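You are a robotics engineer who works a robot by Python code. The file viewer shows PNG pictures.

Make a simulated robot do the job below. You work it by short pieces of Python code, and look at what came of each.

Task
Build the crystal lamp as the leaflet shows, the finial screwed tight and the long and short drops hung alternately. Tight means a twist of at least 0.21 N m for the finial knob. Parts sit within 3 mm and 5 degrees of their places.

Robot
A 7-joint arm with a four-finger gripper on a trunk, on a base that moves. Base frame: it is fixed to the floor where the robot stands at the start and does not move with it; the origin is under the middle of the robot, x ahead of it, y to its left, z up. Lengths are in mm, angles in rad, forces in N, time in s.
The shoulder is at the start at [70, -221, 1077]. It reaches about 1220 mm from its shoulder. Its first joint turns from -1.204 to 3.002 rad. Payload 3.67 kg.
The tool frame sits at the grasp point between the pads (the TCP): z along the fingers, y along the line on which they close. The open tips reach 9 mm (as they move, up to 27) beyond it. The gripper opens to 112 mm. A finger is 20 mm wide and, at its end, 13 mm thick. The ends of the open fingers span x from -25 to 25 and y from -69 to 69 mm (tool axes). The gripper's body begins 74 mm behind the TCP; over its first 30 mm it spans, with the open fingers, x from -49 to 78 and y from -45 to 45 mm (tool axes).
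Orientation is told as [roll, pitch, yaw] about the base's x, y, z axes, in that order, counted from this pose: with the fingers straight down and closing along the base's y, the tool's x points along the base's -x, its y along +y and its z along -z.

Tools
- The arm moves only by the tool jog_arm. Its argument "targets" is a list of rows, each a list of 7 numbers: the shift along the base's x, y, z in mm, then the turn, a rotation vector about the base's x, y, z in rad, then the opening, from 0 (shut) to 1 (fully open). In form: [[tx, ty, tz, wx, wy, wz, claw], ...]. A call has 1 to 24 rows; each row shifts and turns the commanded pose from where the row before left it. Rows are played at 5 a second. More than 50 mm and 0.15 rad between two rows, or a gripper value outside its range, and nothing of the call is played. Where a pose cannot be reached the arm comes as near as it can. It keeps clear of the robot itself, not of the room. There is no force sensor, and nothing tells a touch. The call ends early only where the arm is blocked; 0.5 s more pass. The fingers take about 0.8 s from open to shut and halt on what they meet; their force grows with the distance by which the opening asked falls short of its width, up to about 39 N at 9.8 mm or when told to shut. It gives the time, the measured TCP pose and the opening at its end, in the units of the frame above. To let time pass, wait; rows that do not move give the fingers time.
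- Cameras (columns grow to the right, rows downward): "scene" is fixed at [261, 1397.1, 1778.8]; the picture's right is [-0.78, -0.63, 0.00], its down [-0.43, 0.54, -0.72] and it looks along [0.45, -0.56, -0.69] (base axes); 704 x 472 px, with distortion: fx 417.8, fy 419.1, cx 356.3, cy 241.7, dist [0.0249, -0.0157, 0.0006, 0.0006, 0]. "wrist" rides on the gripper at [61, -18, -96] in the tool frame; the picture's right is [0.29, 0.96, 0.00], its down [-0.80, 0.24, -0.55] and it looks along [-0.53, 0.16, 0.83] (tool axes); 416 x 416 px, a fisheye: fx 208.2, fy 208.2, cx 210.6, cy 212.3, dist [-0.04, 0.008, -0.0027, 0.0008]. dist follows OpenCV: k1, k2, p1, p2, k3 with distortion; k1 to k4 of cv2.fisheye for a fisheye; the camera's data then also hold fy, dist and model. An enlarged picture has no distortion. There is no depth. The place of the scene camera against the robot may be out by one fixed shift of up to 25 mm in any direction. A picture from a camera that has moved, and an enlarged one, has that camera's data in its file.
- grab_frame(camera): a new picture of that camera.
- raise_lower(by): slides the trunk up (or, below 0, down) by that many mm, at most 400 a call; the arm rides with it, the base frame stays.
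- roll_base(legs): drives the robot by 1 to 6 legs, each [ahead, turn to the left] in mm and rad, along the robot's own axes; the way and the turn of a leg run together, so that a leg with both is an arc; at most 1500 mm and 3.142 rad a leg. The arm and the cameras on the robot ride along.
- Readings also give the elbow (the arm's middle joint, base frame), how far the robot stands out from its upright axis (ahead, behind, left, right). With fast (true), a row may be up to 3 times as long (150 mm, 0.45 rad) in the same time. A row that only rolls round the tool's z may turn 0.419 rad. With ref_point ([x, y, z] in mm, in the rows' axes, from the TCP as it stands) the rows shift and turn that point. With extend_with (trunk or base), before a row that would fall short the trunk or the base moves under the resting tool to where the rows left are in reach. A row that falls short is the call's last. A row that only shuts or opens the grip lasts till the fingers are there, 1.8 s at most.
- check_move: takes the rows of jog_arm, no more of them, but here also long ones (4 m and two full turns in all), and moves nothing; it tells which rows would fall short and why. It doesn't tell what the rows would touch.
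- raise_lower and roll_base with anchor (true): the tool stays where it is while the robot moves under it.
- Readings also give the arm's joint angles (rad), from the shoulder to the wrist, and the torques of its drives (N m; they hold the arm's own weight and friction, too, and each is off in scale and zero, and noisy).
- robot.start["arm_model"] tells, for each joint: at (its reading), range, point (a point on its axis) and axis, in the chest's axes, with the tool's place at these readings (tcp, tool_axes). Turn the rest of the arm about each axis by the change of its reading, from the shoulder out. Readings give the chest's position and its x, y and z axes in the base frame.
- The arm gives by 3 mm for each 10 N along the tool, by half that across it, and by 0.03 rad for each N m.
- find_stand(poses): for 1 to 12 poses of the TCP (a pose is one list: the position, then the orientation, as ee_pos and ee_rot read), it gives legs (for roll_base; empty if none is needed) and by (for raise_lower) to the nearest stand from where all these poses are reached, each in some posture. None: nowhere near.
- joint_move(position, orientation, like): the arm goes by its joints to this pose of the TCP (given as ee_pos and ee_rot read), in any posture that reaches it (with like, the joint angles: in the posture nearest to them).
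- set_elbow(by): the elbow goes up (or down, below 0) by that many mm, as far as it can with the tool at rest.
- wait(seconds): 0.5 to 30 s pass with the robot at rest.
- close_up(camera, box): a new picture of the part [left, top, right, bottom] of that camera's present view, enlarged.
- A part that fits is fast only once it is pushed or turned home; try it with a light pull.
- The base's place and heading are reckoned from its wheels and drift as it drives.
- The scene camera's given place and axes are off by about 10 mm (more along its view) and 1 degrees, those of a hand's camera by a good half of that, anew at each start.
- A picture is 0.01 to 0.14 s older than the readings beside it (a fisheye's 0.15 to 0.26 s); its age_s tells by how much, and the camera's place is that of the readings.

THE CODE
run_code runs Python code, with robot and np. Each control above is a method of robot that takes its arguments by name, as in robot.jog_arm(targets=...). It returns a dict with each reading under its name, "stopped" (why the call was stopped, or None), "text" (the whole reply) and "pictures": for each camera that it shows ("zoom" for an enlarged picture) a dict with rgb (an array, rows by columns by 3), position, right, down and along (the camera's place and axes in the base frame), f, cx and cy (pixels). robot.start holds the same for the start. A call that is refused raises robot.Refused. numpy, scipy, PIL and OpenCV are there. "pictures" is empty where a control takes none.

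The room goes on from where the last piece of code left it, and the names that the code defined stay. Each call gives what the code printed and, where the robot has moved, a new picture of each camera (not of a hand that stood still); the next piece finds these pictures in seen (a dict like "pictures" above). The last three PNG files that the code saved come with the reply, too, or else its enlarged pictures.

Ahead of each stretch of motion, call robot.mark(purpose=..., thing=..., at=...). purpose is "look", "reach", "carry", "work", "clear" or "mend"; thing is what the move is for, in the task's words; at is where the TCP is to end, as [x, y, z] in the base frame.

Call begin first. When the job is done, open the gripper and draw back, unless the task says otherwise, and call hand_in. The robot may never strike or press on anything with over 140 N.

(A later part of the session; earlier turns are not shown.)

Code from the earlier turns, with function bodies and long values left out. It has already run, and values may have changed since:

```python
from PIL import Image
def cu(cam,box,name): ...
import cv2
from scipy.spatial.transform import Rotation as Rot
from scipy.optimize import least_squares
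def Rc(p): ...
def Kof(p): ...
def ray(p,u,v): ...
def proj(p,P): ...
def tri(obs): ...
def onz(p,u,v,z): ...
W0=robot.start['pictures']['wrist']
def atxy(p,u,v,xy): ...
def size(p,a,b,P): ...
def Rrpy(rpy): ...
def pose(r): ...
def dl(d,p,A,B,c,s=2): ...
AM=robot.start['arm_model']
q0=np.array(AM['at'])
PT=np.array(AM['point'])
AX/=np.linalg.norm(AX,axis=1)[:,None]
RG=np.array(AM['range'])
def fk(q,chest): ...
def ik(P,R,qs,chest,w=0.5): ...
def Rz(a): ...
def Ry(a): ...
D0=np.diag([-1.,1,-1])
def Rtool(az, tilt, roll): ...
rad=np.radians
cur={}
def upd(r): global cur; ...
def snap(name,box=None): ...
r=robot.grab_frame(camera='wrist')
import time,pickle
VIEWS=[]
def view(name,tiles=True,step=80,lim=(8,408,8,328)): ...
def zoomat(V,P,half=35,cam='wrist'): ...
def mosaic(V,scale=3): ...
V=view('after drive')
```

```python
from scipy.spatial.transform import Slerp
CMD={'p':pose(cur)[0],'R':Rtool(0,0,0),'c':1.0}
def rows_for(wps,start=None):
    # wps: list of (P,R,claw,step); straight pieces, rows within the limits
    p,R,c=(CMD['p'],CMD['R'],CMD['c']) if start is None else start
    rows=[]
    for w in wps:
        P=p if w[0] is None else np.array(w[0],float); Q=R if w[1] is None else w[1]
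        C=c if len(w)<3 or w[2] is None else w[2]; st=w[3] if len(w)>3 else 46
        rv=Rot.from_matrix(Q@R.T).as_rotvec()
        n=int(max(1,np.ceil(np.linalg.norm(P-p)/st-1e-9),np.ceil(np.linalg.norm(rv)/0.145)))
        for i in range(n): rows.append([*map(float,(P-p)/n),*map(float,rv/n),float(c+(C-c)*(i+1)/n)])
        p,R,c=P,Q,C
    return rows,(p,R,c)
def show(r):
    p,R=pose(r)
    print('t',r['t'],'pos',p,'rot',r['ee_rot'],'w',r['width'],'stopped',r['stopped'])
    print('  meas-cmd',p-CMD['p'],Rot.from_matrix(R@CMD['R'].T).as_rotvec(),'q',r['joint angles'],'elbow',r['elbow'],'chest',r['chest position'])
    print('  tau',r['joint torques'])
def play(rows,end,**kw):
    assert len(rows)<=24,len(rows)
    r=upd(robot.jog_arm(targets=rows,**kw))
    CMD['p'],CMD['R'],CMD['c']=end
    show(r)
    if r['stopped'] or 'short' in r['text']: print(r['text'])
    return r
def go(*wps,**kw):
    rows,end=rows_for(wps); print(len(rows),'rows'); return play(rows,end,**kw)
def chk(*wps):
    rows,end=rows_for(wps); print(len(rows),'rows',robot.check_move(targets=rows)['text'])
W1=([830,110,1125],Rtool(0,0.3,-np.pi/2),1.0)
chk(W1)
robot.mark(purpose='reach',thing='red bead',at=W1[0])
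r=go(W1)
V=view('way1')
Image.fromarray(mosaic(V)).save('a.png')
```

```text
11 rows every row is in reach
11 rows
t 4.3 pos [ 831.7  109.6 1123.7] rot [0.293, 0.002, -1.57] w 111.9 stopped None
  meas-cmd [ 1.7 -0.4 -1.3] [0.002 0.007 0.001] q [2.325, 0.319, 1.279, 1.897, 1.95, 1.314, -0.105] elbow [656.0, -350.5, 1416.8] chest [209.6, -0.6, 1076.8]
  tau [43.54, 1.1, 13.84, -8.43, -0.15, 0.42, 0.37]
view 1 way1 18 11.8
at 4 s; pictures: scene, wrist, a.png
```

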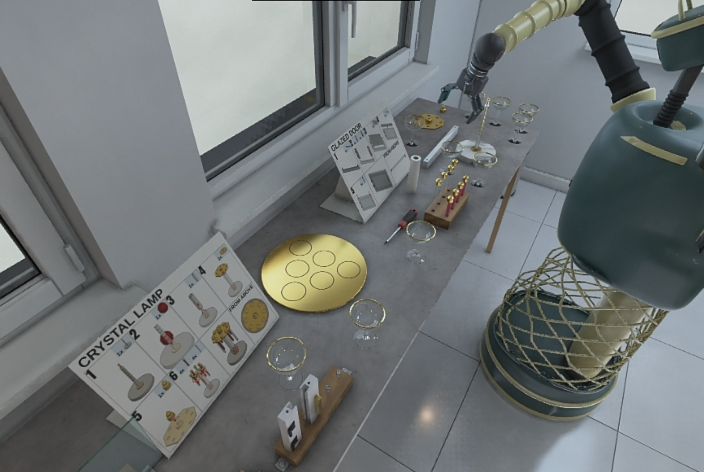

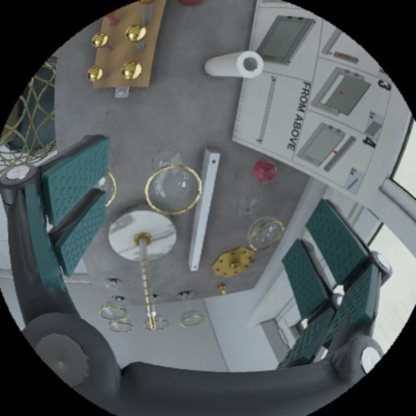

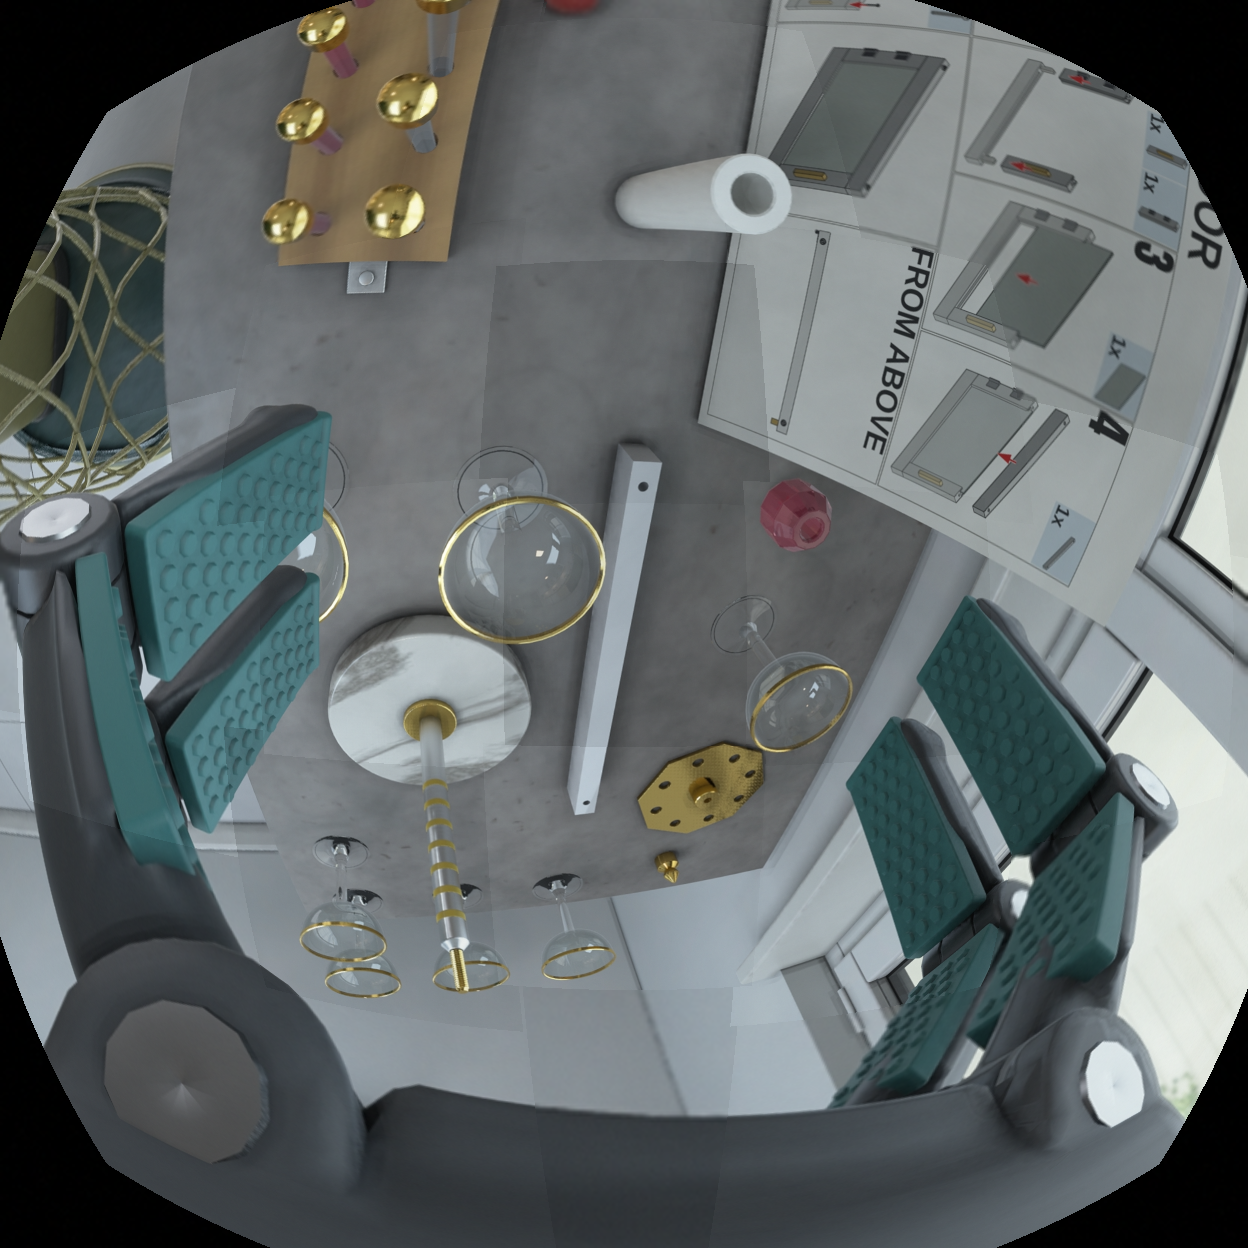

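```python
def M(i,u,v,s=3): return (VIEWS[i]['w'],(u+.5)/s-.5,(v+.5)/s-.5)
def zpx(V,u,v,half,s=3):
    u/=s;v/=s
    z=robot.close_up(camera='wrist',box=[int(u-half),int(v-half),int(u+half),int(v+half)])['pictures']['zoom']; V['tiles'].append(z); return z
def sheet(zs,name,s=1.5):
    ims=[cv2.resize(z['rgb'] if isinstance(z,dict) else z,None,fx=s,fy=s,interpolation=cv2.INTER_CUBIC) for z in zs]
    rows=[np.hstack(ims[i:i+2]+[np.zeros_like(ims[0])]*(2-len(ims[i:i+2]))) for i in range(0,len(ims),2)]
    Image.fromarray(np.vstack(rows)).save(name+'.png')
zb=zpx(V,797,515,20);zt=zpx(V,458,950,22);zp=zpx(V,700,790,26);zf=zpx(V,668,866,16)
sheet([zb,zt,zp,zf],'a')
for k,o in {'sleeve top':[M(0,426,758),M(1,752,194)],'leaf corner':[M(0,320,674),M(1,699,422)],'bead hole':[M(0,266,765),M(1,814,527)],
 'rack corner':[M(0,392,506),M(1,447,261)],'rack corner2':[M(0,397,367),M(1,279,265)],'clr0':[M(0,352,566),M(1,395,211)],'red0':[M(0,387,434),M(1,286,221)],
 'leaf 4corner':[M(0,274,973),M(1,1070,586)],'collar':[M(0,72,478),M(1,430,721)]}.items(): print(k,*tri(o))
```

```text
sleeve top [894.709 219.67  970.156] [2.54, 2.54]
leaf corner [978.99   85.689 829.512] [0.92, 0.92]
bead hole [1066.92    43.768  880.254] [2.3, 2.3]
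rack corner [789.159 153.983 859.33 ] [3.82, 3.82]
rack corner2 [695.112 142.518 857.692] [4.16, 4.16]
clr0 [764.835 174.324 982.151] [3.98, 3.98]
red0 [713.396 168.069 932.714] [3.76, 3.76]
leaf 4corner [1069.133  123.506 1075.079] [0.15, 0.15]
collar [ 830.352 -189.916  845.391] [5.02, 5.02]
at 4 s; pictures: a.png
```

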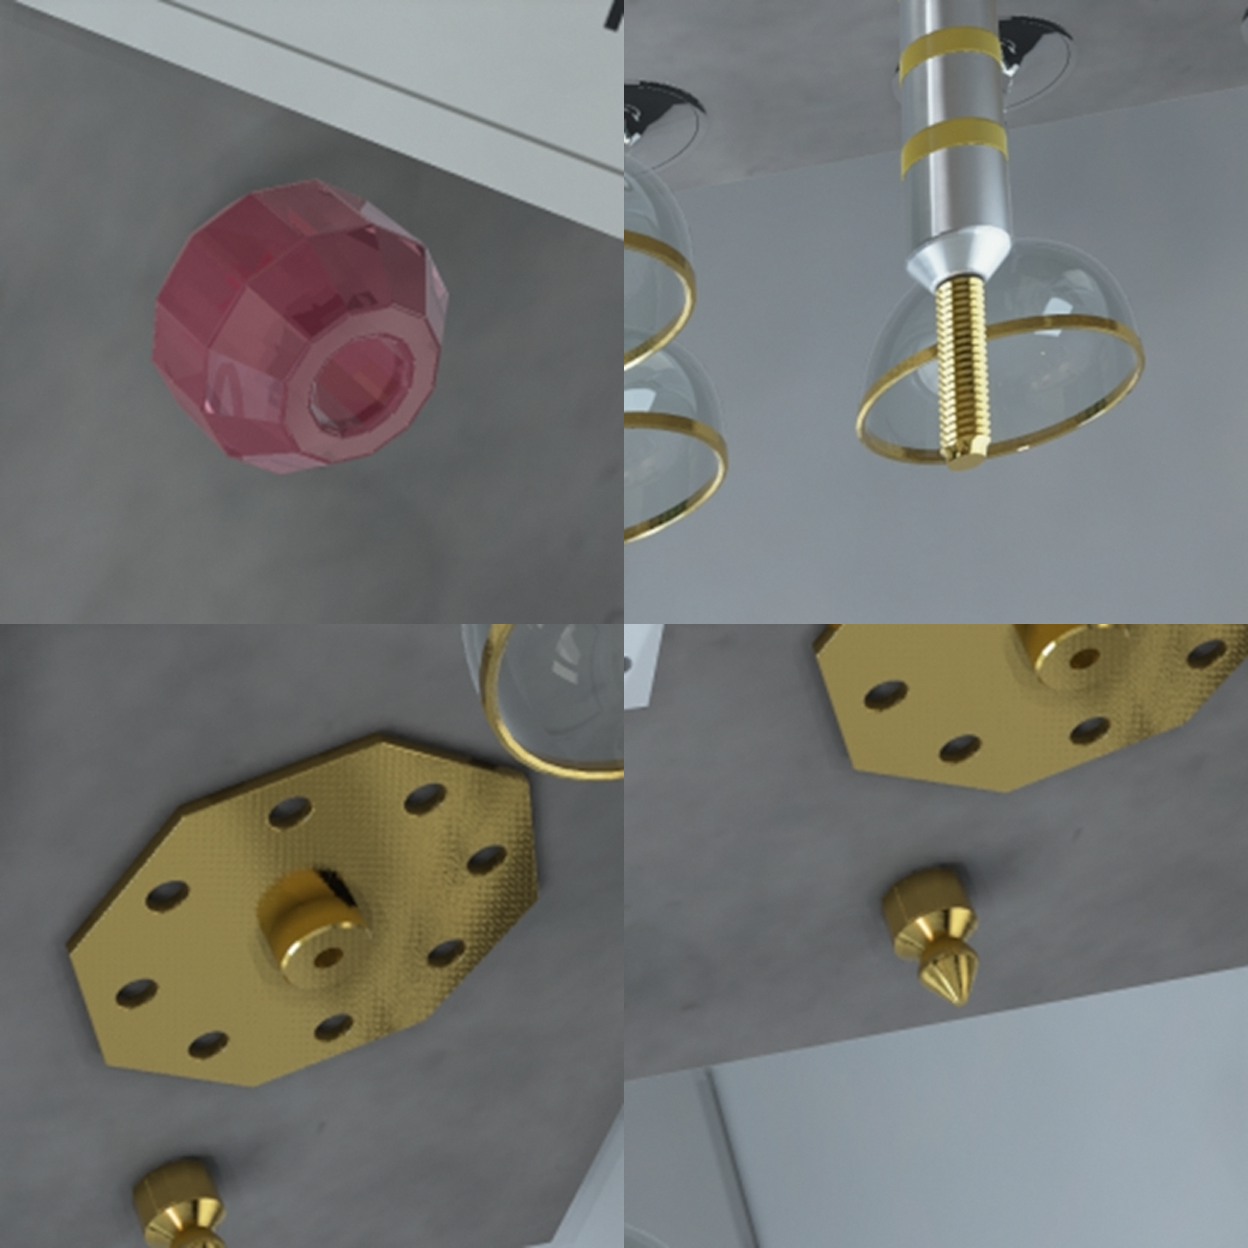

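```python
for V_ in [{'w':W0,'r':robot.start}]+VIEWS:
    p,R=pose(V_['r']); print(R.T@(V_['w']['position']-p), Rot.from_matrix(R.T@Rc(V_['w'])).as_rotvec().round(4)*1000)
def orth(R):
    u,s,vt=np.linalg.svd(R); return u@vt
HE=np.zeros(6)   # hand-eye correction in the camera's axes: mm, rad
def campose(V):
    if 'fit' in V: return V['fit']
    R=orth(Rc(V['w'])); return V['w']['position']+R@HE[:3], R@Rot.from_rotvec(HE[3:]).as_matrix()
def sample(V,Pts):
    o,R=campose(V); c=(Pts-o)@R; sh=c.shape[:2]
    zc_=np.maximum(c[...,2],1e-3); X=c[...,0]/zc_;Y=c[...,1]/zc_
    out=np.zeros(sh+(3,),np.uint8); ff=np.zeros(sh,'f4')
    for z in sorted(V['tiles'],key=lambda z:z['f']):
        mu=(X*z['f']+z['cx']).astype('f4');mv=(Y*z['f']+z['cy']).astype('f4')
        h,w=z['rgb'].shape[:2]
        m=(mu>1)&(mu<w-2)&(mv>1)&(mv<h-2)&(c[...,2]>1)
        if m.any(): out[m]=cv2.remap(z['rgb'],mu,mv,cv2.INTER_CUBIC)[m]; ff[m]=z['f']
    return out,ff
def grid(O,ex,ey,W,H,res):
    a,b=np.meshgrid(np.arange(int(W/res))*res,np.arange(int(H/res))*res)
    return np.array(O,float)+a[...,None]*np.array(ex,float)+b[...,None]*np.array(ey,float)
A=np.array([979,85.7,829.5]);B=np.array([1069,123.5,1075]);C,_=tri([M(0,480,702),M(1,744,212)]);print(C)
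Cc,e=tri([M(0,498,797),M(1,866,188)]);print(Cc,e)
n=np.cross(B-A,Cc-A);n/=np.linalg.norm(n);ex=np.cross(n,[0,0,1]);ex/=np.linalg.norm(ex);ex*=np.sign(-ex[1]);ey=np.cross(n,ex);ey*=np.sign(-ey[2]);print(n,ex,ey)
LP=(A-ex*420-ey*300,ex,ey,440,320,0.6)
G=grid(*LP)
Image.fromarray(np.vstack([sample(V_,G)[0] for V_ in VIEWS])).save('a.png')
```

```text
[ 60.106 -18.8   -97.12 ] [-502.3 -374.  1241.2]
[ 61.311 -17.2   -96.384] [-503.4 -373.6 1241.2]
[ 61.01  -17.761 -96.417] [-506.6 -372.8 1240.4]
[955.785 235.803 836.618]
[985.369 268.489 909.841] [1.81, 1.81]
[-0.925 -0.125  0.358] [ 0.134 -0.991 -0.   ] [-0.355 -0.048 -0.934]
at 4 s; pictures: a.png
```

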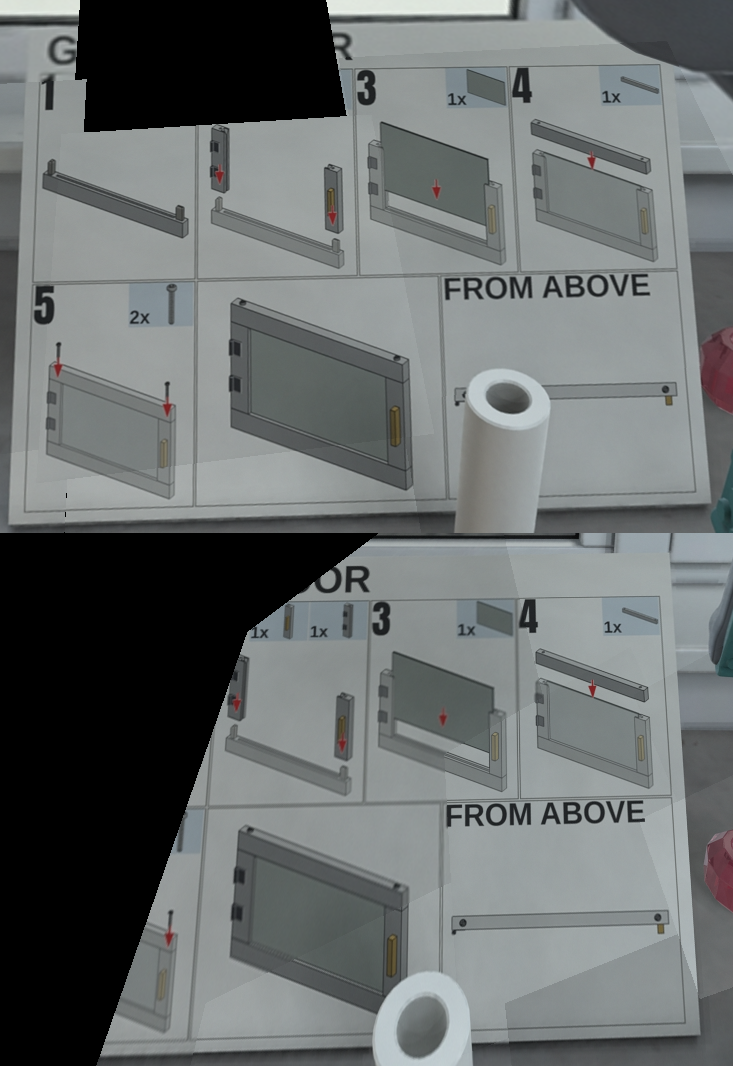

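```python
def sample_hp(V,Pts,sig=8):
    o,R=campose(V); c=(Pts-o)@R; sh=c.shape[:2]
    zc_=np.maximum(c[...,2],1e-3); X=c[...,0]/zc_;Y=c[...,1]/zc_
    num=np.zeros(sh,'f4'); den=np.zeros(sh,'f4')
    for z in V['tiles']:
        mu=(X*z['f']+z['cx']).astype('f4');mv=(Y*z['f']+z['cy']).astype('f4')
        h,w=z['rgb'].shape[:2]
        m=(mu>1)&(mu<w-2)&(mv>1)&(mv<h-2)&(c[...,2]>1)
        if m.sum()<50: continue
        g=np.log(cv2.cvtColor(z['rgb'],cv2.COLOR_RGB2GRAY).astype('f4')+10)
        g=cv2.GaussianBlur(g,(0,0),0.6)
        g=cv2.remap(g,mu,mv,cv2.INTER_LINEAR); mf=m.astype('f4')
        lp=cv2.GaussianBlur(g*mf,(0,0),sig)/np.maximum(cv2.GaussianBlur(mf,(0,0),sig),1e-3)
        wt=mf*np.clip(np.minimum(np.minimum(mu,w-1-mu),np.minimum(mv,h-1-mv))/15,0.01,1)*(z['f']/500)**4
        num+=(g-lp)*wt;den+=wt
    return np.where(den>0,num/np.maximum(den,1e-9),0).astype('f4'),den>0
def bearing(V,P):
    o,R=campose(V); c=(np.array(P)-o)@R; return c/np.linalg.norm(c)
def match_plane(PL,ids,search=25,half=14,thr=0.8,sig=8,nf=120,blur=0,q=0.01):
    O,ex,ey,W,H,res=PL; G=grid(*PL); ims={}
    for i in ids:
        im,m=sample_hp(VIEWS[i],G,sig)
        if blur: im=cv2.GaussianBlur(im,(0,0),blur)
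        ims[i]=(im,cv2.erode(m.astype('u1'),np.ones((2*half+3,2*half+3),'u1'),borderValue=0,borderType=cv2.BORDER_CONSTANT))
    S=int(search/res); tracks=[]; used=np.ones(G.shape[:2],'u1')
    for i in ids:
        im,m=ims[i]
        if not (m*used).any(): continue
        pts=cv2.goodFeaturesToTrack(im,nf,q,half,mask=m*used,blockSize=9)
        if pts is None: continue
        for x,y in pts[:,0].astype(int):
            T_=im[y-half:y+half+1,x-half:x+half+1]; tr={i:(x,y)}
            for j in ids:
                if j==i: continue
                jm,mj=ims[j]; x0=max(x-half-S,0);y0=max(y-half-S,0)
                Wn=jm[y0:y+half+S+1,x0:x+half+S+1]
                cc=cv2.matchTemplate(Wn,T_,cv2.TM_CCOEFF_NORMED); cc[~np.isfinite(cc)]=0
                b,a=np.unravel_index(cc.argmax(),cc.shape)
                if cc[b,a]<thr or a in(0,cc.shape[1]-1) or b in(0,cc.shape[0]-1) or not mj[y0+b+half,x0+a+half]: continue
                c2=cc.copy(); c2[max(b-5,0):b+6,max(a-5,0):a+6]=0
                if c2.max()>cc[b,a]-0.05: continue
                g=np.array([cc[b,a+1]-cc[b,a-1],cc[b+1,a]-cc[b-1,a]])/2
                hxy=(cc[b+1,a+1]+cc[b-1,a-1]-cc[b+1,a-1]-cc[b-1,a+1])/4
                Hs=np.array([[cc[b,a+1]-2*cc[b,a]+cc[b,a-1],hxy],[hxy,cc[b+1,a]-2*cc[b,a]+cc[b-1,a]]])
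                ev=np.linalg.eigvalsh(-Hs)
                if ev[0]<0.12*ev[1]: continue
                dd=-np.linalg.solve(Hs,g)
                if abs(dd).max()>1: continue
                tr[j]=(x0+a+half+dd[0],y0+b+half+dd[1])
            if len(tr)>1:
                cv2.circle(used,(int(x),int(y)),half,0,-1)
                tracks.append({k:bearing(VIEWS[k],np.array(O)+res*(u*np.array(ex)+v*np.array(ey))) for k,(u,v) in tr.items()})
    return tracks,ims
TL,ims=match_plane(LP,[0,1]); print(len(TL))
TP=((650,450,825),(0,-1,0),(1,0,0),1000,600,0.8)
TT,ims=match_plane(TP,[0,1],half=22,thr=0.7,sig=12,nf=400,blur=1.5,q=1e-5); print(len(TT))
Image.fromarray(np.vstack([np.clip(128+ims[i][0]*1500,0,255).astype('u1') for i in (0,1)])).save('a.png')
```

```text
97
42
at 4 s; pictures: a.png
```

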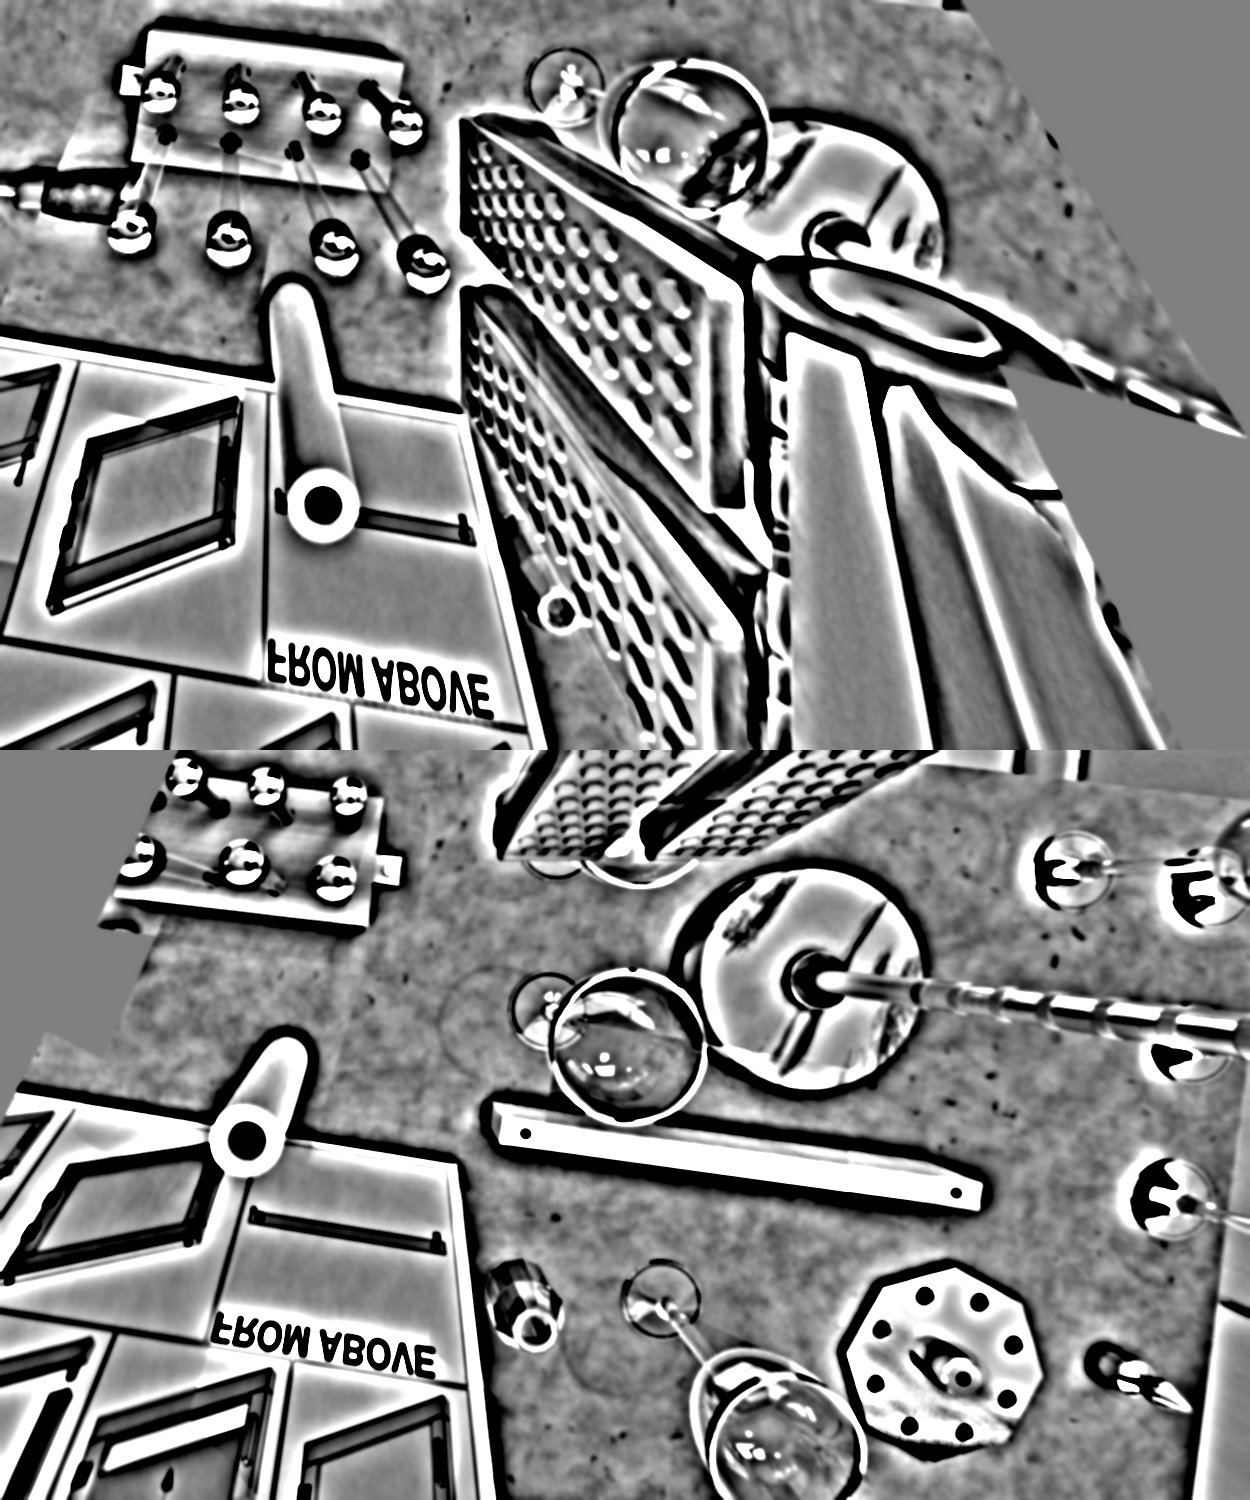

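```python
TABLE=[800.]
def bundle(tracks,ontable,sp=0.5,sr=0.001,sb=0.0006,fixHE=False,verbose=True):
    global HE
    ids=sorted({k for t in tracks for k in t}); ix={k:i for i,k in enumerate(ids)}
    ti=np.array([n for n,t in enumerate(tracks) for k in t]); vi=np.array([ix[k] for t in tracks for k in t]); B=np.array([t[k] for t in tracks for k in t])
    e1=np.cross(B,[0,1,0.01]);e1/=np.linalg.norm(e1,axis=1)[:,None];e2=np.cross(B,e1)
    P0=np.array([VIEWS[k]['w']['position'] for k in ids]);R0_=np.array([orth(Rc(VIEWS[k]['w'])) for k in ids]); ot=np.array(ontable,bool); n=len(tracks)
    wt=np.ones(len(ti)); wz=np.ones(n)
    def poses(x):
        d=x[7:].reshape(-1,6)
        return P0+R0_@x[:3]+d[:,:3], Rot.from_rotvec(d[:,3:]).as_matrix()@R0_@Rot.from_rotvec(x[3:6]).as_matrix()
    def core(x):
        o,R=poses(x); D=np.einsum('nij,nj->ni',R[vi],B); Mx=(np.eye(3)-D[:,:,None]*D[:,None,:])*wt[:,None,None]**2
        A=np.zeros((n,3,3));b=np.zeros((n,3));np.add.at(A,ti,Mx);np.add.at(b,ti,np.einsum('nij,nj->ni',Mx,o[vi]))
        X=np.linalg.solve(A+1e-12*np.eye(3),b[...,None])[...,0]
        c=np.einsum('nji,nj->ni',R[vi],X[ti]-o[vi]);c/=np.linalg.norm(c,axis=1)[:,None]
        return X,np.stack([(c*e1).sum(1),(c*e2).sum(1)],1)/sb
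    def f(x):
        X,e=core(x); d=x[7:].reshape(-1,6)
        return np.r_[(e*wt[:,None]).ravel(),((X[:,2]-x[6])*wz)[ot]/1.5,x[:3]/3.5,x[3:6]/0.007,(d[:,:3]/sp).ravel(),(d[:,3:]/sr).ravel(),(x[6]-800)/50]
    x=np.r_[HE,TABLE[0],np.zeros(6*len(ids))]; xs=np.r_[1,1,1,.002,.002,.002,1,np.tile([1,1,1,.002,.002,.002],len(ids))]
    for c in (30,15,8,4,2.5,2,2):
        X,e=core(x); en=np.linalg.norm(e,axis=1); wt=1/np.sqrt(1+(en/c)**2)*(en<6*c)+1e-4
        dz=(X[:,2]-x[6]); 
        if c==30 and ot.any(): x[6]=np.median(X[ot,2]); dz=X[:,2]-x[6]
        wz=1/np.sqrt(1+(dz/(c*.7))**2)*(abs(dz)<4*c)
        bad=np.zeros(n,bool); bad[ti[en>6*c]]=True; wz[bad]=0
        s=least_squares(f,x,x_scale=xs,max_nfev=8); x=s.x
    X,e=core(x); en=np.linalg.norm(e,axis=1); cov=np.linalg.inv(s.jac.T@s.jac); sd=np.sqrt(np.diag(cov))
    HE=x[:6].copy(); TABLE[0]=x[6]; o,R=poses(x)
    for k in ids: VIEWS[k]['fit']=(o[ix[k]],R[ix[k]])
    if verbose:
        print('HE',x[:3],x[3:6]*1000,'sd',sd[:3],sd[3:6]*1000,'table',round(x[6],2),round(sd[6],2))
        print('inl',(en<3).sum(),'of',len(en),'median',np.median(en).round(2),'table inl',(ot&(abs(X[:,2]-x[6])<3)).sum())
        for k in ids: d=x[7+6*ix[k]:13+6*ix[k]]; print(k,VIEWS[k]['name'],d[:3].round(2),(d[3:]*1000).round(1),((vi==ix[k])&(en<3)).sum())
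    return X,en,ti
X,en,ti=bundle(TL+TT,[0]*len(TL)+[1]*len(TT))
print(X[len(TL):].round(0)[:42,2])
```

```text
HE [3.758 4.753 3.296] [ 5.977  7.419 -1.532] sd [1.08  1.087 1.424] [1.452 2.832 4.964] table 803.2 4.4
inl 255 of 278 median 0.26 table inl 11
0 after drive [ 0.03  0.06 -0.23] [ 0.2  0.2 -0.6] 138
1 way1 [-0.03 -0.07  0.23] [-0.3  0.1  0.7] 117
[791. 771. 772. 822. 807. 853. 830. 830. 831. 806. 801. 834. 803. 804. 836. 800. 799. 832. 804. 803. 808. 802. 822. 798. 801. 802. 800. 792. 771.
 791. 830. 841. 852. 823. 811. 825. 831. 837. 829. 834. 829. 805.]
at 4 s; pictures: none, as the robot has not moved
```

```python
def fx(V,p=None):
    p=dict(V['w'] if p is None else p); o,R=campose(V); p['position']=o;p['right'],p['down'],p['along']=R.T; return p
def M(i,u,v,s=3): return (fx(VIEWS[i]),(u+.5)/s-.5,(v+.5)/s-.5)
def Z(i,z,u,v,s=1.5): return (fx(VIEWS[i],z),((u%(416*s))+.5)/s-.5,((v%(416*s))+.5)/s-.5)
T=TABLE[0]
for k,o in {'sleeve top':[M(0,426,758),M(1,752,194)],'leaf corner':[M(0,320,674),M(1,699,422)],'bead hole':[M(0,266,765),M(1,814,527)],
 'rack corner':[M(0,392,506),M(1,447,261)],'clr0':[M(0,352,566),M(1,395,211)],'red0':[M(0,387,434),M(1,286,221)],
 'leaf 4corner':[M(0,274,973),M(1,1070,586)],'collar':[M(0,72,478),M(1,430,721)]}.items(): print(k,*tri(o))
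for k,(u,v) in {'g5':(503,488),'gplate':(743,624),'g4':(340,851),'g1':(558,885),'plate':(702,787),'finial':(666,860),'bar1':(619,445),'bar1b':(645,447)}.items(): print(k,onz(*M(1,u,v),T))
g5=onz(*M(1,503,488),T);gp=onz(*M(1,743,624),T)
print('g5 top',atxy(*M(1,522,569),g5),'gp top',atxy(*M(1,801,708),gp))
print('rim',[onz(*M(1,u,v),T+112) for u,v in [(440,575),(605,563),(525,497),(520,642)]])
print('g6',onz(*M(0,242,367),T))
c=tri([M(0,72,478),M(1,430,721)])[0]
print('tip',atxy(*Z(1,zt,966,460),c),'cone top',atxy(*Z(1,zt,960,282),c),'cone bot',atxy(*Z(1,zt,959,255),c))
bh=tri([M(0,266,765),M(1,814,527)])[0]
print('bead top face',[ (onz(*Z(1,zb,u,v),bh[2])-bh).round(1) for u,v in [(383,304),(421,316),(440,350),(435,394),(406,437),(362,462),(320,462),(291,440),(285,398),(307,345),(340,318)]])
print('hole',[np.linalg.norm(onz(*Z(1,zb,*a),bh[2])-onz(*Z(1,zb,*b),bh[2])) for a,b in [((310,410),(411,360)),((345,343),(376,430))]])
print('leaf top corner',[onz(*M(1,1105,618),z) for z in (1060,1080,1100)])
```

```text
sleeve top [909.999 223.35  954.132] [0.22, 0.22]
leaf corner [1003.283   80.581  800.232] [2.0, 2.0]
bead hole [1105.991   32.372  846.646] [0.34, 0.34]
rack corner [797.427 153.681 841.366] [0.35, 0.35]
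clr0 [771.458 174.654 971.654] [0.06, 0.06]
red0 [718.005 167.941 920.937] [0.23, 0.23]
leaf 4corner [1134.073  113.087 1049.625] [0.31, 0.31]
collar [ 842.829 -205.059  826.933] [1.32, 1.32]
g5 [871.574   1.874 803.195]
gplate [1114.816  -92.51   803.195]
g4 [ 755.213 -439.059  803.195]
g1 [1033.021 -518.495  803.195]
plate [1165.611 -322.197  803.195]
finial [1174.663 -474.852  803.195]
bar1 [946.428  48.66  803.195]
bar1b [966.18   51.154 803.195]
g5 top [869.961   1.109 916.897] gp top [1114.624  -92.75   919.318]
rim [array([825.207,  -8.817, 915.195]), array([917.314,  10.113, 915.195]), array([862.398,  43.374, 915.195]), array([879.637, -49.946, 915.195])]
g6 [726.139  -6.882 803.195]
tip [ 842.906 -205.048 1068.743] cone top [ 843.081 -205.024 1038.833] cone bot [ 843.094 -205.022 1033.923]
bead top face [array([-5.5, 14.3,  0. ]), array([ 4.7, 13.4,  0. ]), array([13.2,  7.3,  0. ]), array([17.5, -2. ,  0. ]), array([ 15.9, -12.3,  -0. ]), array([  8.4, -19.4,   0. ]), array([ -1.7, -20.9,  -0. ]), array([-11.2, -17.2,   0. ]), array([-17.3,  -8.5,   0. ]), array([-18.2,   3.1,   0. ]), array([-13.7,   9.8,   0. ])]
hole [np.float64(22.7859987175389), np.float64(24.360076846756428)]
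leaf top corner [array([1186.17 ,  104.101, 1060.   ]), array([1134.506,  112.195, 1080.   ]), array([1082.842,  120.289, 1100.   ])]
at 4 s; pictures: none, as the robot has not moved
```

```python
def glass_pts(c,T):
    a=np.linspace(0,2*np.pi,36,endpoint=False);out=[]
    for r,h in [(48,116),(46,104),(41,92),(30,80),(12,72),(6,50),(6,25),(32,3)]:
        out.append(np.c_[c[0]+r*np.cos(a),c[1]+r*np.sin(a),np.full(36,T+h)])
    return np.vstack(out)
def cyl_pts(c,r,z0,z1,n=16,dz=8):
    a=np.linspace(0,2*np.pi,n,endpoint=False)
    return np.vstack([np.c_[c[0]+r*np.cos(a),c[1]+r*np.sin(a),np.full(n,z)] for z in np.linspace(z0,z1,int((z1-z0)/dz)+2)])
OB={k:glass_pts(c,T) for k,c in {'g5':(871,2),'gp':(1115,-92.5),'g6':(726,-7),'g4':(755,-439),'g1':(1033,-518),'g2':(897,-530),'g3':(770,-548)}.items()}
OB['rod']=np.vstack([cyl_pts((843,-205),9,827,1034),cyl_pts((843,-205),4,1034,1069)])
OB['lampbase']=np.vstack([cyl_pts((843,-205),r,815,824,n=48) for r in (85,70,55,40,25)])
OB['sleeve']=cyl_pts((910,223),19,T,954)
a_,b_=np.meshgrid(np.linspace(0,1,45),np.linspace(0,1,32))
OB['leaflet']=(np.array([1003,80,T])+a_.reshape(-1,1)*np.array([-60,430,0])+b_.reshape(-1,1)*np.array([150,25,275]))
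OB['bar']=np.vstack([np.array([946+dx,49,T+22])+np.linspace(0,1,60)[:,None]*np.array([50,-345,0]) for dx in (0,10,20)])
OB['drops']=np.vstack([cyl_pts((718-7.5*i,168+52*i),11,841,932) for i in range(4)]+[cyl_pts((771-7.5*i,175+52*i),11,841,983) for i in range(4)])
def dbox(c,lo,hi): return np.linalg.norm(np.maximum(np.maximum(np.array(lo)-c,c-np.array(hi)),0),axis=1)
def dseg(c,a,b,r):
    a=np.array(a,float);b=np.array(b,float);t=np.clip((c-a)@(b-a)/((b-a)@(b-a)),0,1);return np.linalg.norm(c-a-t[:,None]*(b-a),axis=1)-r
def tipz(w): return 27-51*(1-np.sqrt(1-min(1,abs(w/2-17)/51)**2))
def dhand(c,w):
    h=w/2;tz=tipz(w);D={}
    ca=c.copy();ca[:,1]=abs(ca[:,1])
    D['finger']=dbox(ca,(-25,h,tz-45),(25,h+14,tz))
    cy=ca.copy();cy[:,0]=np.maximum(abs(cy[:,0])-18,0)
    D['link']=dseg(cy,(0,h+10,tz-45),(0,29,-72),11)
    D['palm']=dbox(c,(-31,-45,-130),(31,45,-72))
    D['box']=dbox(c,(-49,-22,-128),(-25,22,-78))
    D['cam']=dseg(c,(63,-19,-99),(68,-20,-107),18)
    D['wrist']=dseg(c,(0,0,-150),(0,0,-221),48)
    return D
def clear(P,R,w,elbow=None,skip=(),lim=40):
    P=np.array(P,float);out=[]
    for k,pts in OB.items():
        if k in skip: continue
        D=dhand((pts-P)@R,w)
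        if elbow is not None:
            D['forearm']=dseg(pts,P-221*R[:,2],elbow,55)
        n=min(D,key=lambda n:D[n].min())
        if D[n].min()<lim: out.append((k,n,round(float(D[n].min()),1)))
    return out
BEAD=np.array([1106,30.,825])
for th in (44,46,48):
  for az in (0.15,0.25,0.35,0.45):
    R=Rtool(az,rad(th),-np.pi); P=BEAD-R@[-8,0,16]
    print(th,az,clear(P,R,78),clear(P+[-30,-6,60],R,78,lim=25))
  R=Rtool(0,rad(th),-np.pi);print('  lamp',clear(np.array([843,-205,850])-R@[-8,0,16],R,54))
```

```text
44 0.15 [('g5', 'wrist', 30.6), ('gp', 'link', 29.2), ('leaflet', 'link', 16.6)] [('gp', 'finger', 20.7), ('leaflet', 'link', 11.9)]
44 0.25 [('g5', 'wrist', 32.2), ('gp', 'link', 28.1), ('leaflet', 'link', 19.6)] [('gp', 'link', 18.7), ('leaflet', 'finger', 13.9)]
44 0.35 [('g5', 'wrist', 36.0), ('gp', 'palm', 25.3), ('leaflet', 'link', 22.2)] [('gp', 'link', 16.3), ('leaflet', 'finger', 12.9)]
44 0.45 [('gp', 'palm', 21.3), ('leaflet', 'link', 23.9)] [('gp', 'link', 14.0), ('leaflet', 'finger', 12.1)]
  lamp [('rod', 'cam', 8.0), ('lampbase', 'finger', 7.0)]
46 0.15 [('g5', 'wrist', 23.6), ('gp', 'link', 29.5), ('leaflet', 'link', 16.4)] [('gp', 'finger', 20.8), ('leaflet', 'link', 12.8)]
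46 0.25 [('g5', 'wrist', 25.5), ('gp', 'link', 28.2), ('leaflet', 'link', 19.7)] [('gp', 'link', 19.0), ('leaflet', 'finger', 13.9)]
46 0.35 [('g5', 'wrist', 29.5), ('gp', 'palm', 25.7), ('leaflet', 'link', 22.2)] [('gp', 'link', 16.4), ('leaflet', 'finger', 12.9)]
46 0.45 [('g5', 'wrist', 36.0), ('gp', 'palm', 21.3), ('leaflet', 'link', 23.6)] [('gp', 'link', 14.0), ('leaflet', 'finger', 12.3)]
  lamp [('rod', 'cam', 11.6), ('lampbase', 'finger', 6.8)]
48 0.15 [('g5', 'wrist', 16.5), ('gp', 'link', 29.8), ('leaflet', 'link', 16.5)] [('gp', 'finger', 20.9), ('leaflet', 'link', 13.6)]
48 0.25 [('g5', 'wrist', 18.7), ('gp', 'link', 28.4), ('leaflet', 'link', 19.8)] [('gp', 'link', 19.3), ('leaflet', 'finger', 13.9)]
48 0.35 [('g5', 'wrist', 23.1), ('gp', 'palm', 26.1), ('leaflet', 'link', 22.3)] [('gp', 'link', 16.6), ('leaflet', 'finger', 12.9)]
48 0.45 [('g5', 'wrist', 30.0), ('gp', 'palm', 21.3), ('leaflet', 'link', 23.3)] [('gp', 'link', 14.1), ('leaflet', 'finger', 12.4)]
  lamp [('rod', 'cam', 15.5), ('lampbase', 'finger', 6.8)]
at 4 s; pictures: none, as the robot has not moved
```

```python
RB=Rtool(0.15,rad(47),-np.pi)
W2=([1005,12,1010],RB,78/112)
chk(W2)
rows,end=rows_for([W2]); p,R=CMD['p'].copy(),CMD['R'].copy()
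for row in rows:
    p=p+row[:3];R=Rot.from_rotvec(row[3:6]).as_matrix()@R; c=clear(p,R,row[6]*112,lim=50)
    if c: print(p.round(),c)
robot.mark(purpose='reach',thing='red bead',at=W2[0])
r=go(W2)
V=view('above bead')
Image.fromarray(mosaic(V)).save('a.png')
```

```text
11 rows every row is in reach
11 rows
t 7.1 pos [1006.8   12.  1006.5] rot [0.003, 0.819, -2.994] w 77.6 stopped None
  meas-cmd [ 1.8  0.  -3.5] [-0.002  0.001 -0.005] q [2.183, 0.466, 1.016, 1.981, 1.086, 0.974, 1.593] elbow [683.8, -429.6, 1337.0] chest [209.2, -0.7, 1076.9]
  tau [48.39, -4.39, 14.9, -5.46, -0.88, 0.52, 0.38]
view 2 above bead 18 17.3
at 7 s; pictures: scene, wrist, a.png
```

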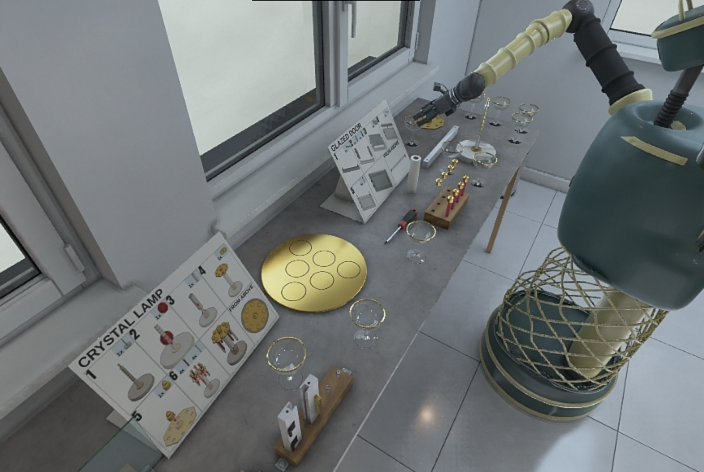

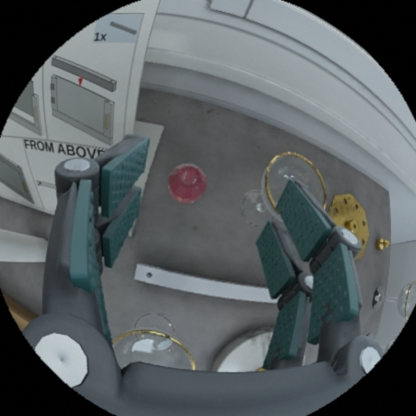

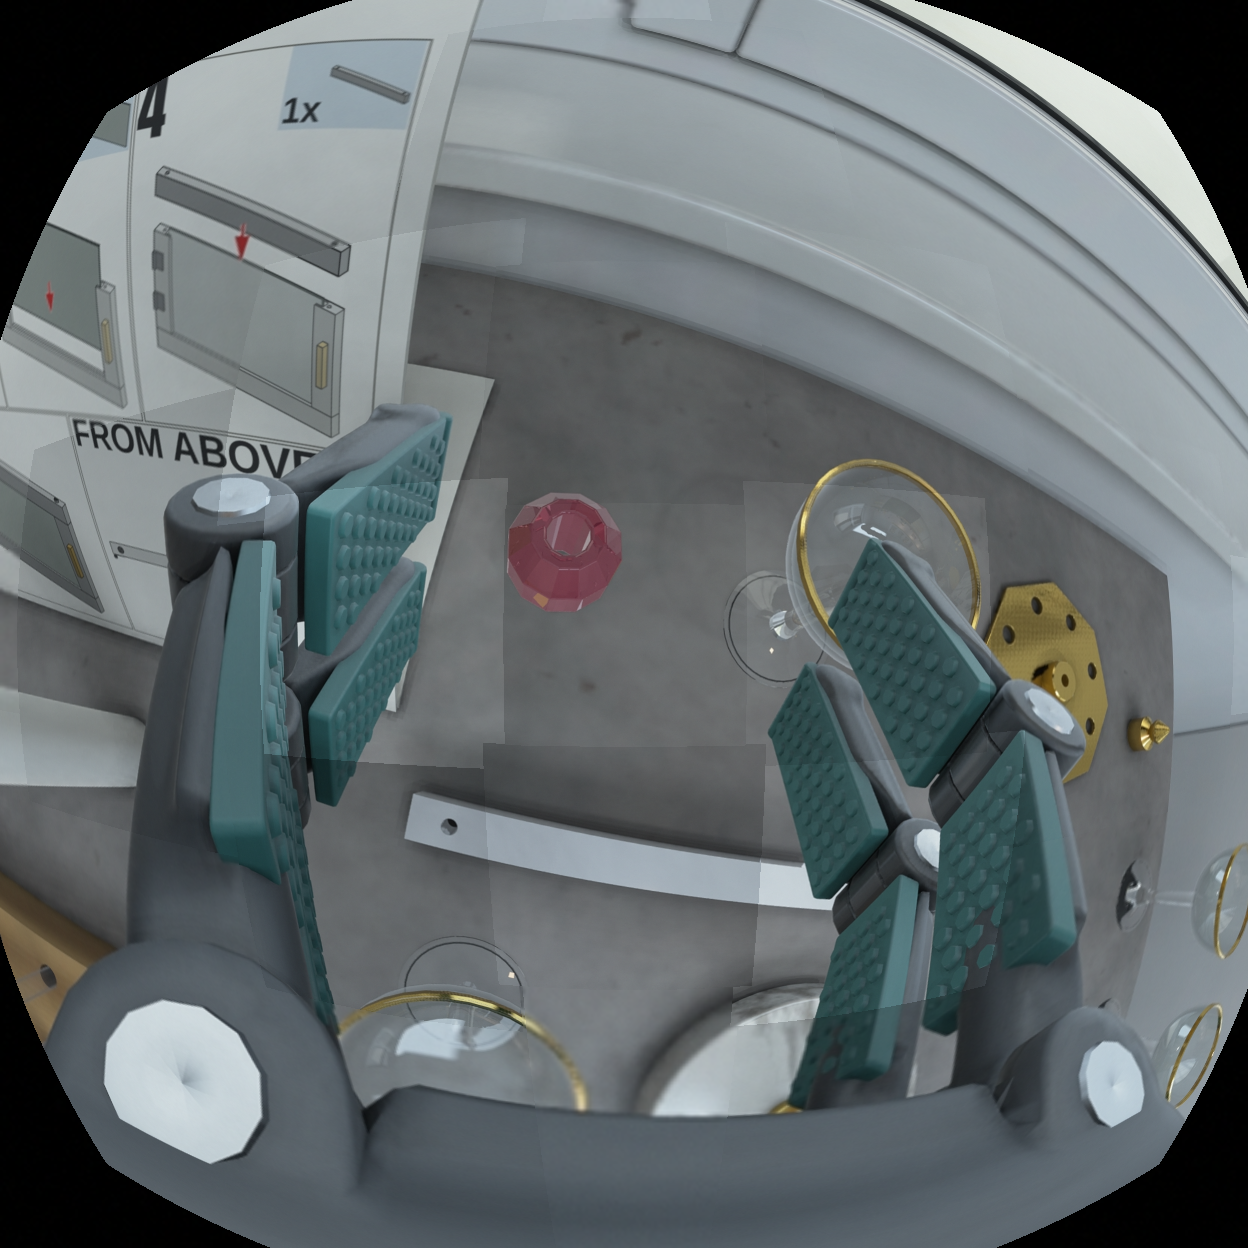

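```python
Xl=X[:len(TL)]; c=np.median(Xl,0)
for it in range(4):
    u,s,vt=np.linalg.svd(Xl-Xl.mean(0)); n=vt[2]; dd=(Xl-Xl.mean(0))@n; Xl=Xl[abs(dd)<2.5*dd.std()]
def mkLP(Xl):
    u,s,vt=np.linalg.svd(Xl-Xl.mean(0)); n=vt[2]
    ex=np.cross(n,[0,0,1]);ex/=np.linalg.norm(ex);ex*=np.sign(-ex[1]);ey=np.cross(n,ex);ey*=np.sign(-ey[2])
    A=np.array([1003,80,803.]);A-=n*((A-Xl.mean(0))@n); return (A-ex*440-ey*320,ex,ey,445,325,0.6)
LP=mkLP(Xl)
def rematch(ids,search=8):
    global TL,TT
    TL,_=match_plane(LP,ids,search=search,nf=100)
    TP=((620,450,TABLE[0]),(0,-1,0),(1,0,0),1050,680,0.7)
    TT,ims=match_plane(TP,ids,search=search,half=18,thr=0.75,sig=8,nf=1200,blur=1.3,q=1e-6)
    print(len(TL),len(TT)); return ims
ims=rematch([0,1,2],12)
X,en,ti=bundle(TL+TT,[0]*len(TL)+[1]*len(TT))
ims=rematch([0,1,2],4)
X,en,ti=bundle(TL+TT,[0]*len(TL)+[1]*len(TT))
zb2=zpx(V,565,550,24);zf2=zpx(V,1148,733,16);zp2=zpx(V,1060,680,36);zg2=zpx(V,440,500,40)
sheet([zb2,zf2,zp2,zg2],'a')
```

```text
91 184
HE [-1.179  0.938  9.044] [4.172 3.588 3.038] sd [0.552 0.654 1.485] [0.688 0.871 1.728] table 809.03 1.9
inl 534 of 557 median 0.22 table inl 149
0 after drive [ 1.32  0.75 -1.6 ] [ 0.5  1.4 -0.1] 192
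1 way1 [-2.    0.14  0.67] [-0.2 -0.2  3. ] 260
2 above bead [ 0.68 -0.89  0.93] [ 2.1  2.3 -1.5] 82
10 287
HE [-2.149  0.857  8.841] [3.846 4.704 1.505] sd [0.502 0.689 1.554] [0.669 0.792 1.606] table 811.23 2.06
inl 594 of 606 median 0.28 table inl 252
0 after drive [ 1.22  0.65 -1.69] [-0.1  1.5 -0.3] 100
1 way1 [-1.86  0.13  0.86] [-0.1 -0.3  3.4] 293
2 above bead [ 0.64 -0.78  0.82] [ 1.9  2.6 -1.9] 201
at 7 s; pictures: a.png
```

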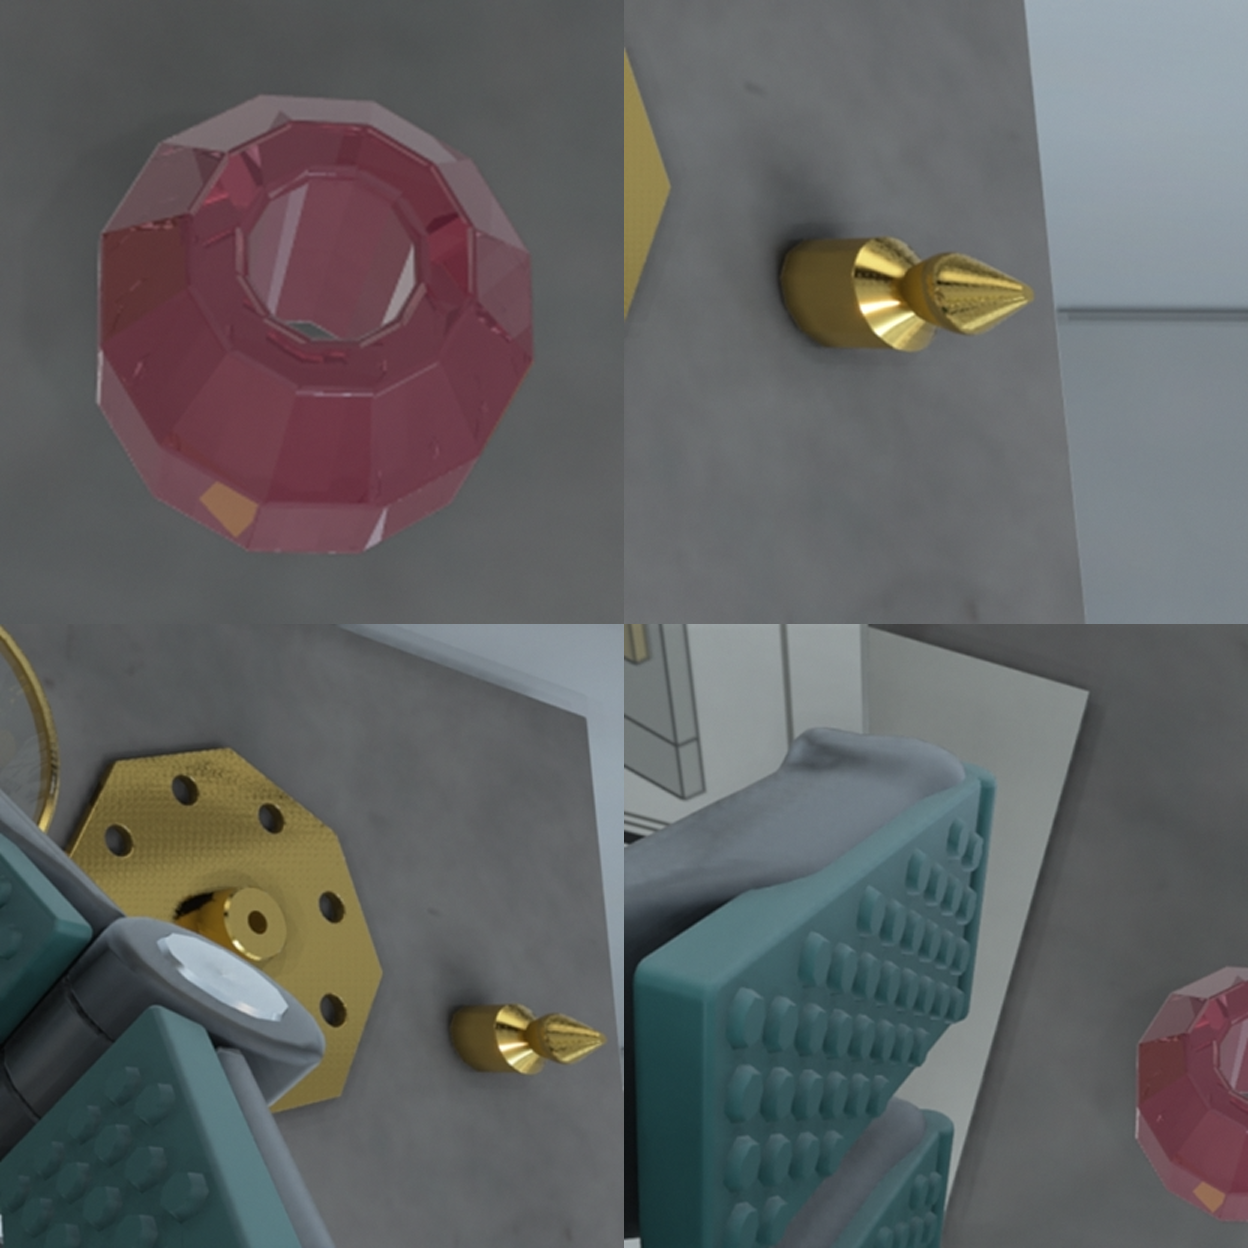

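```python
NOMR=Rot.from_rotvec(np.mean([Rot.from_matrix(pose(v['r'])[1].T@orth(Rc(v['w']))).as_rotvec() for v in VIEWS+[{'w':W0,'r':robot.start}]],0)).as_matrix()
NOMP=np.array([61,-18,-96.4])
print(NOMR.T)
def toolcam(he=None):
    he=HE if he is None else he
    return NOMP+NOMR@he[:3], NOMR@Rot.from_rotvec(he[3:]).as_matrix()
def intool(V,he=None):
    return {'tiles':V['tiles'],'w':V['w'],'fit':toolcam(he)}
for u,v in [(380,560),(360,700),(900,640),(830,780),(560,560)]: zpx(V,u,v,42)
def padorth(V,he,res=0.1):
    w=V['r']['width']; out=[]
    for s in (-1,1):
        G=grid((32,s*w/2,32),(0,0,-1),(-1,0,0),64,64,res); im=sample(intool(V,he),G)[0].copy()
        for x in (25,5,-5,-25): cv2.line(im,(0,int((32-x)/res)),(im.shape[1],int((32-x)/res)),(255,0,0),1)
        for z in range(-30,31,10): cv2.line(im,(int((32-z)/res),0),(int((32-z)/res),15 if z else 40),(255,255,0),1)
        out.append(im)
    return np.hstack(out)
Image.fromarray(np.vstack([padorth(VIEWS[1],HE),padorth(VIEWS[2],HE)])).save('a.png')
```

```text
[[ 0.288  0.958 -0.001]
 [-0.798  0.239 -0.553]
 [-0.53   0.16   0.833]]
at 7 s; pictures: a.png
```

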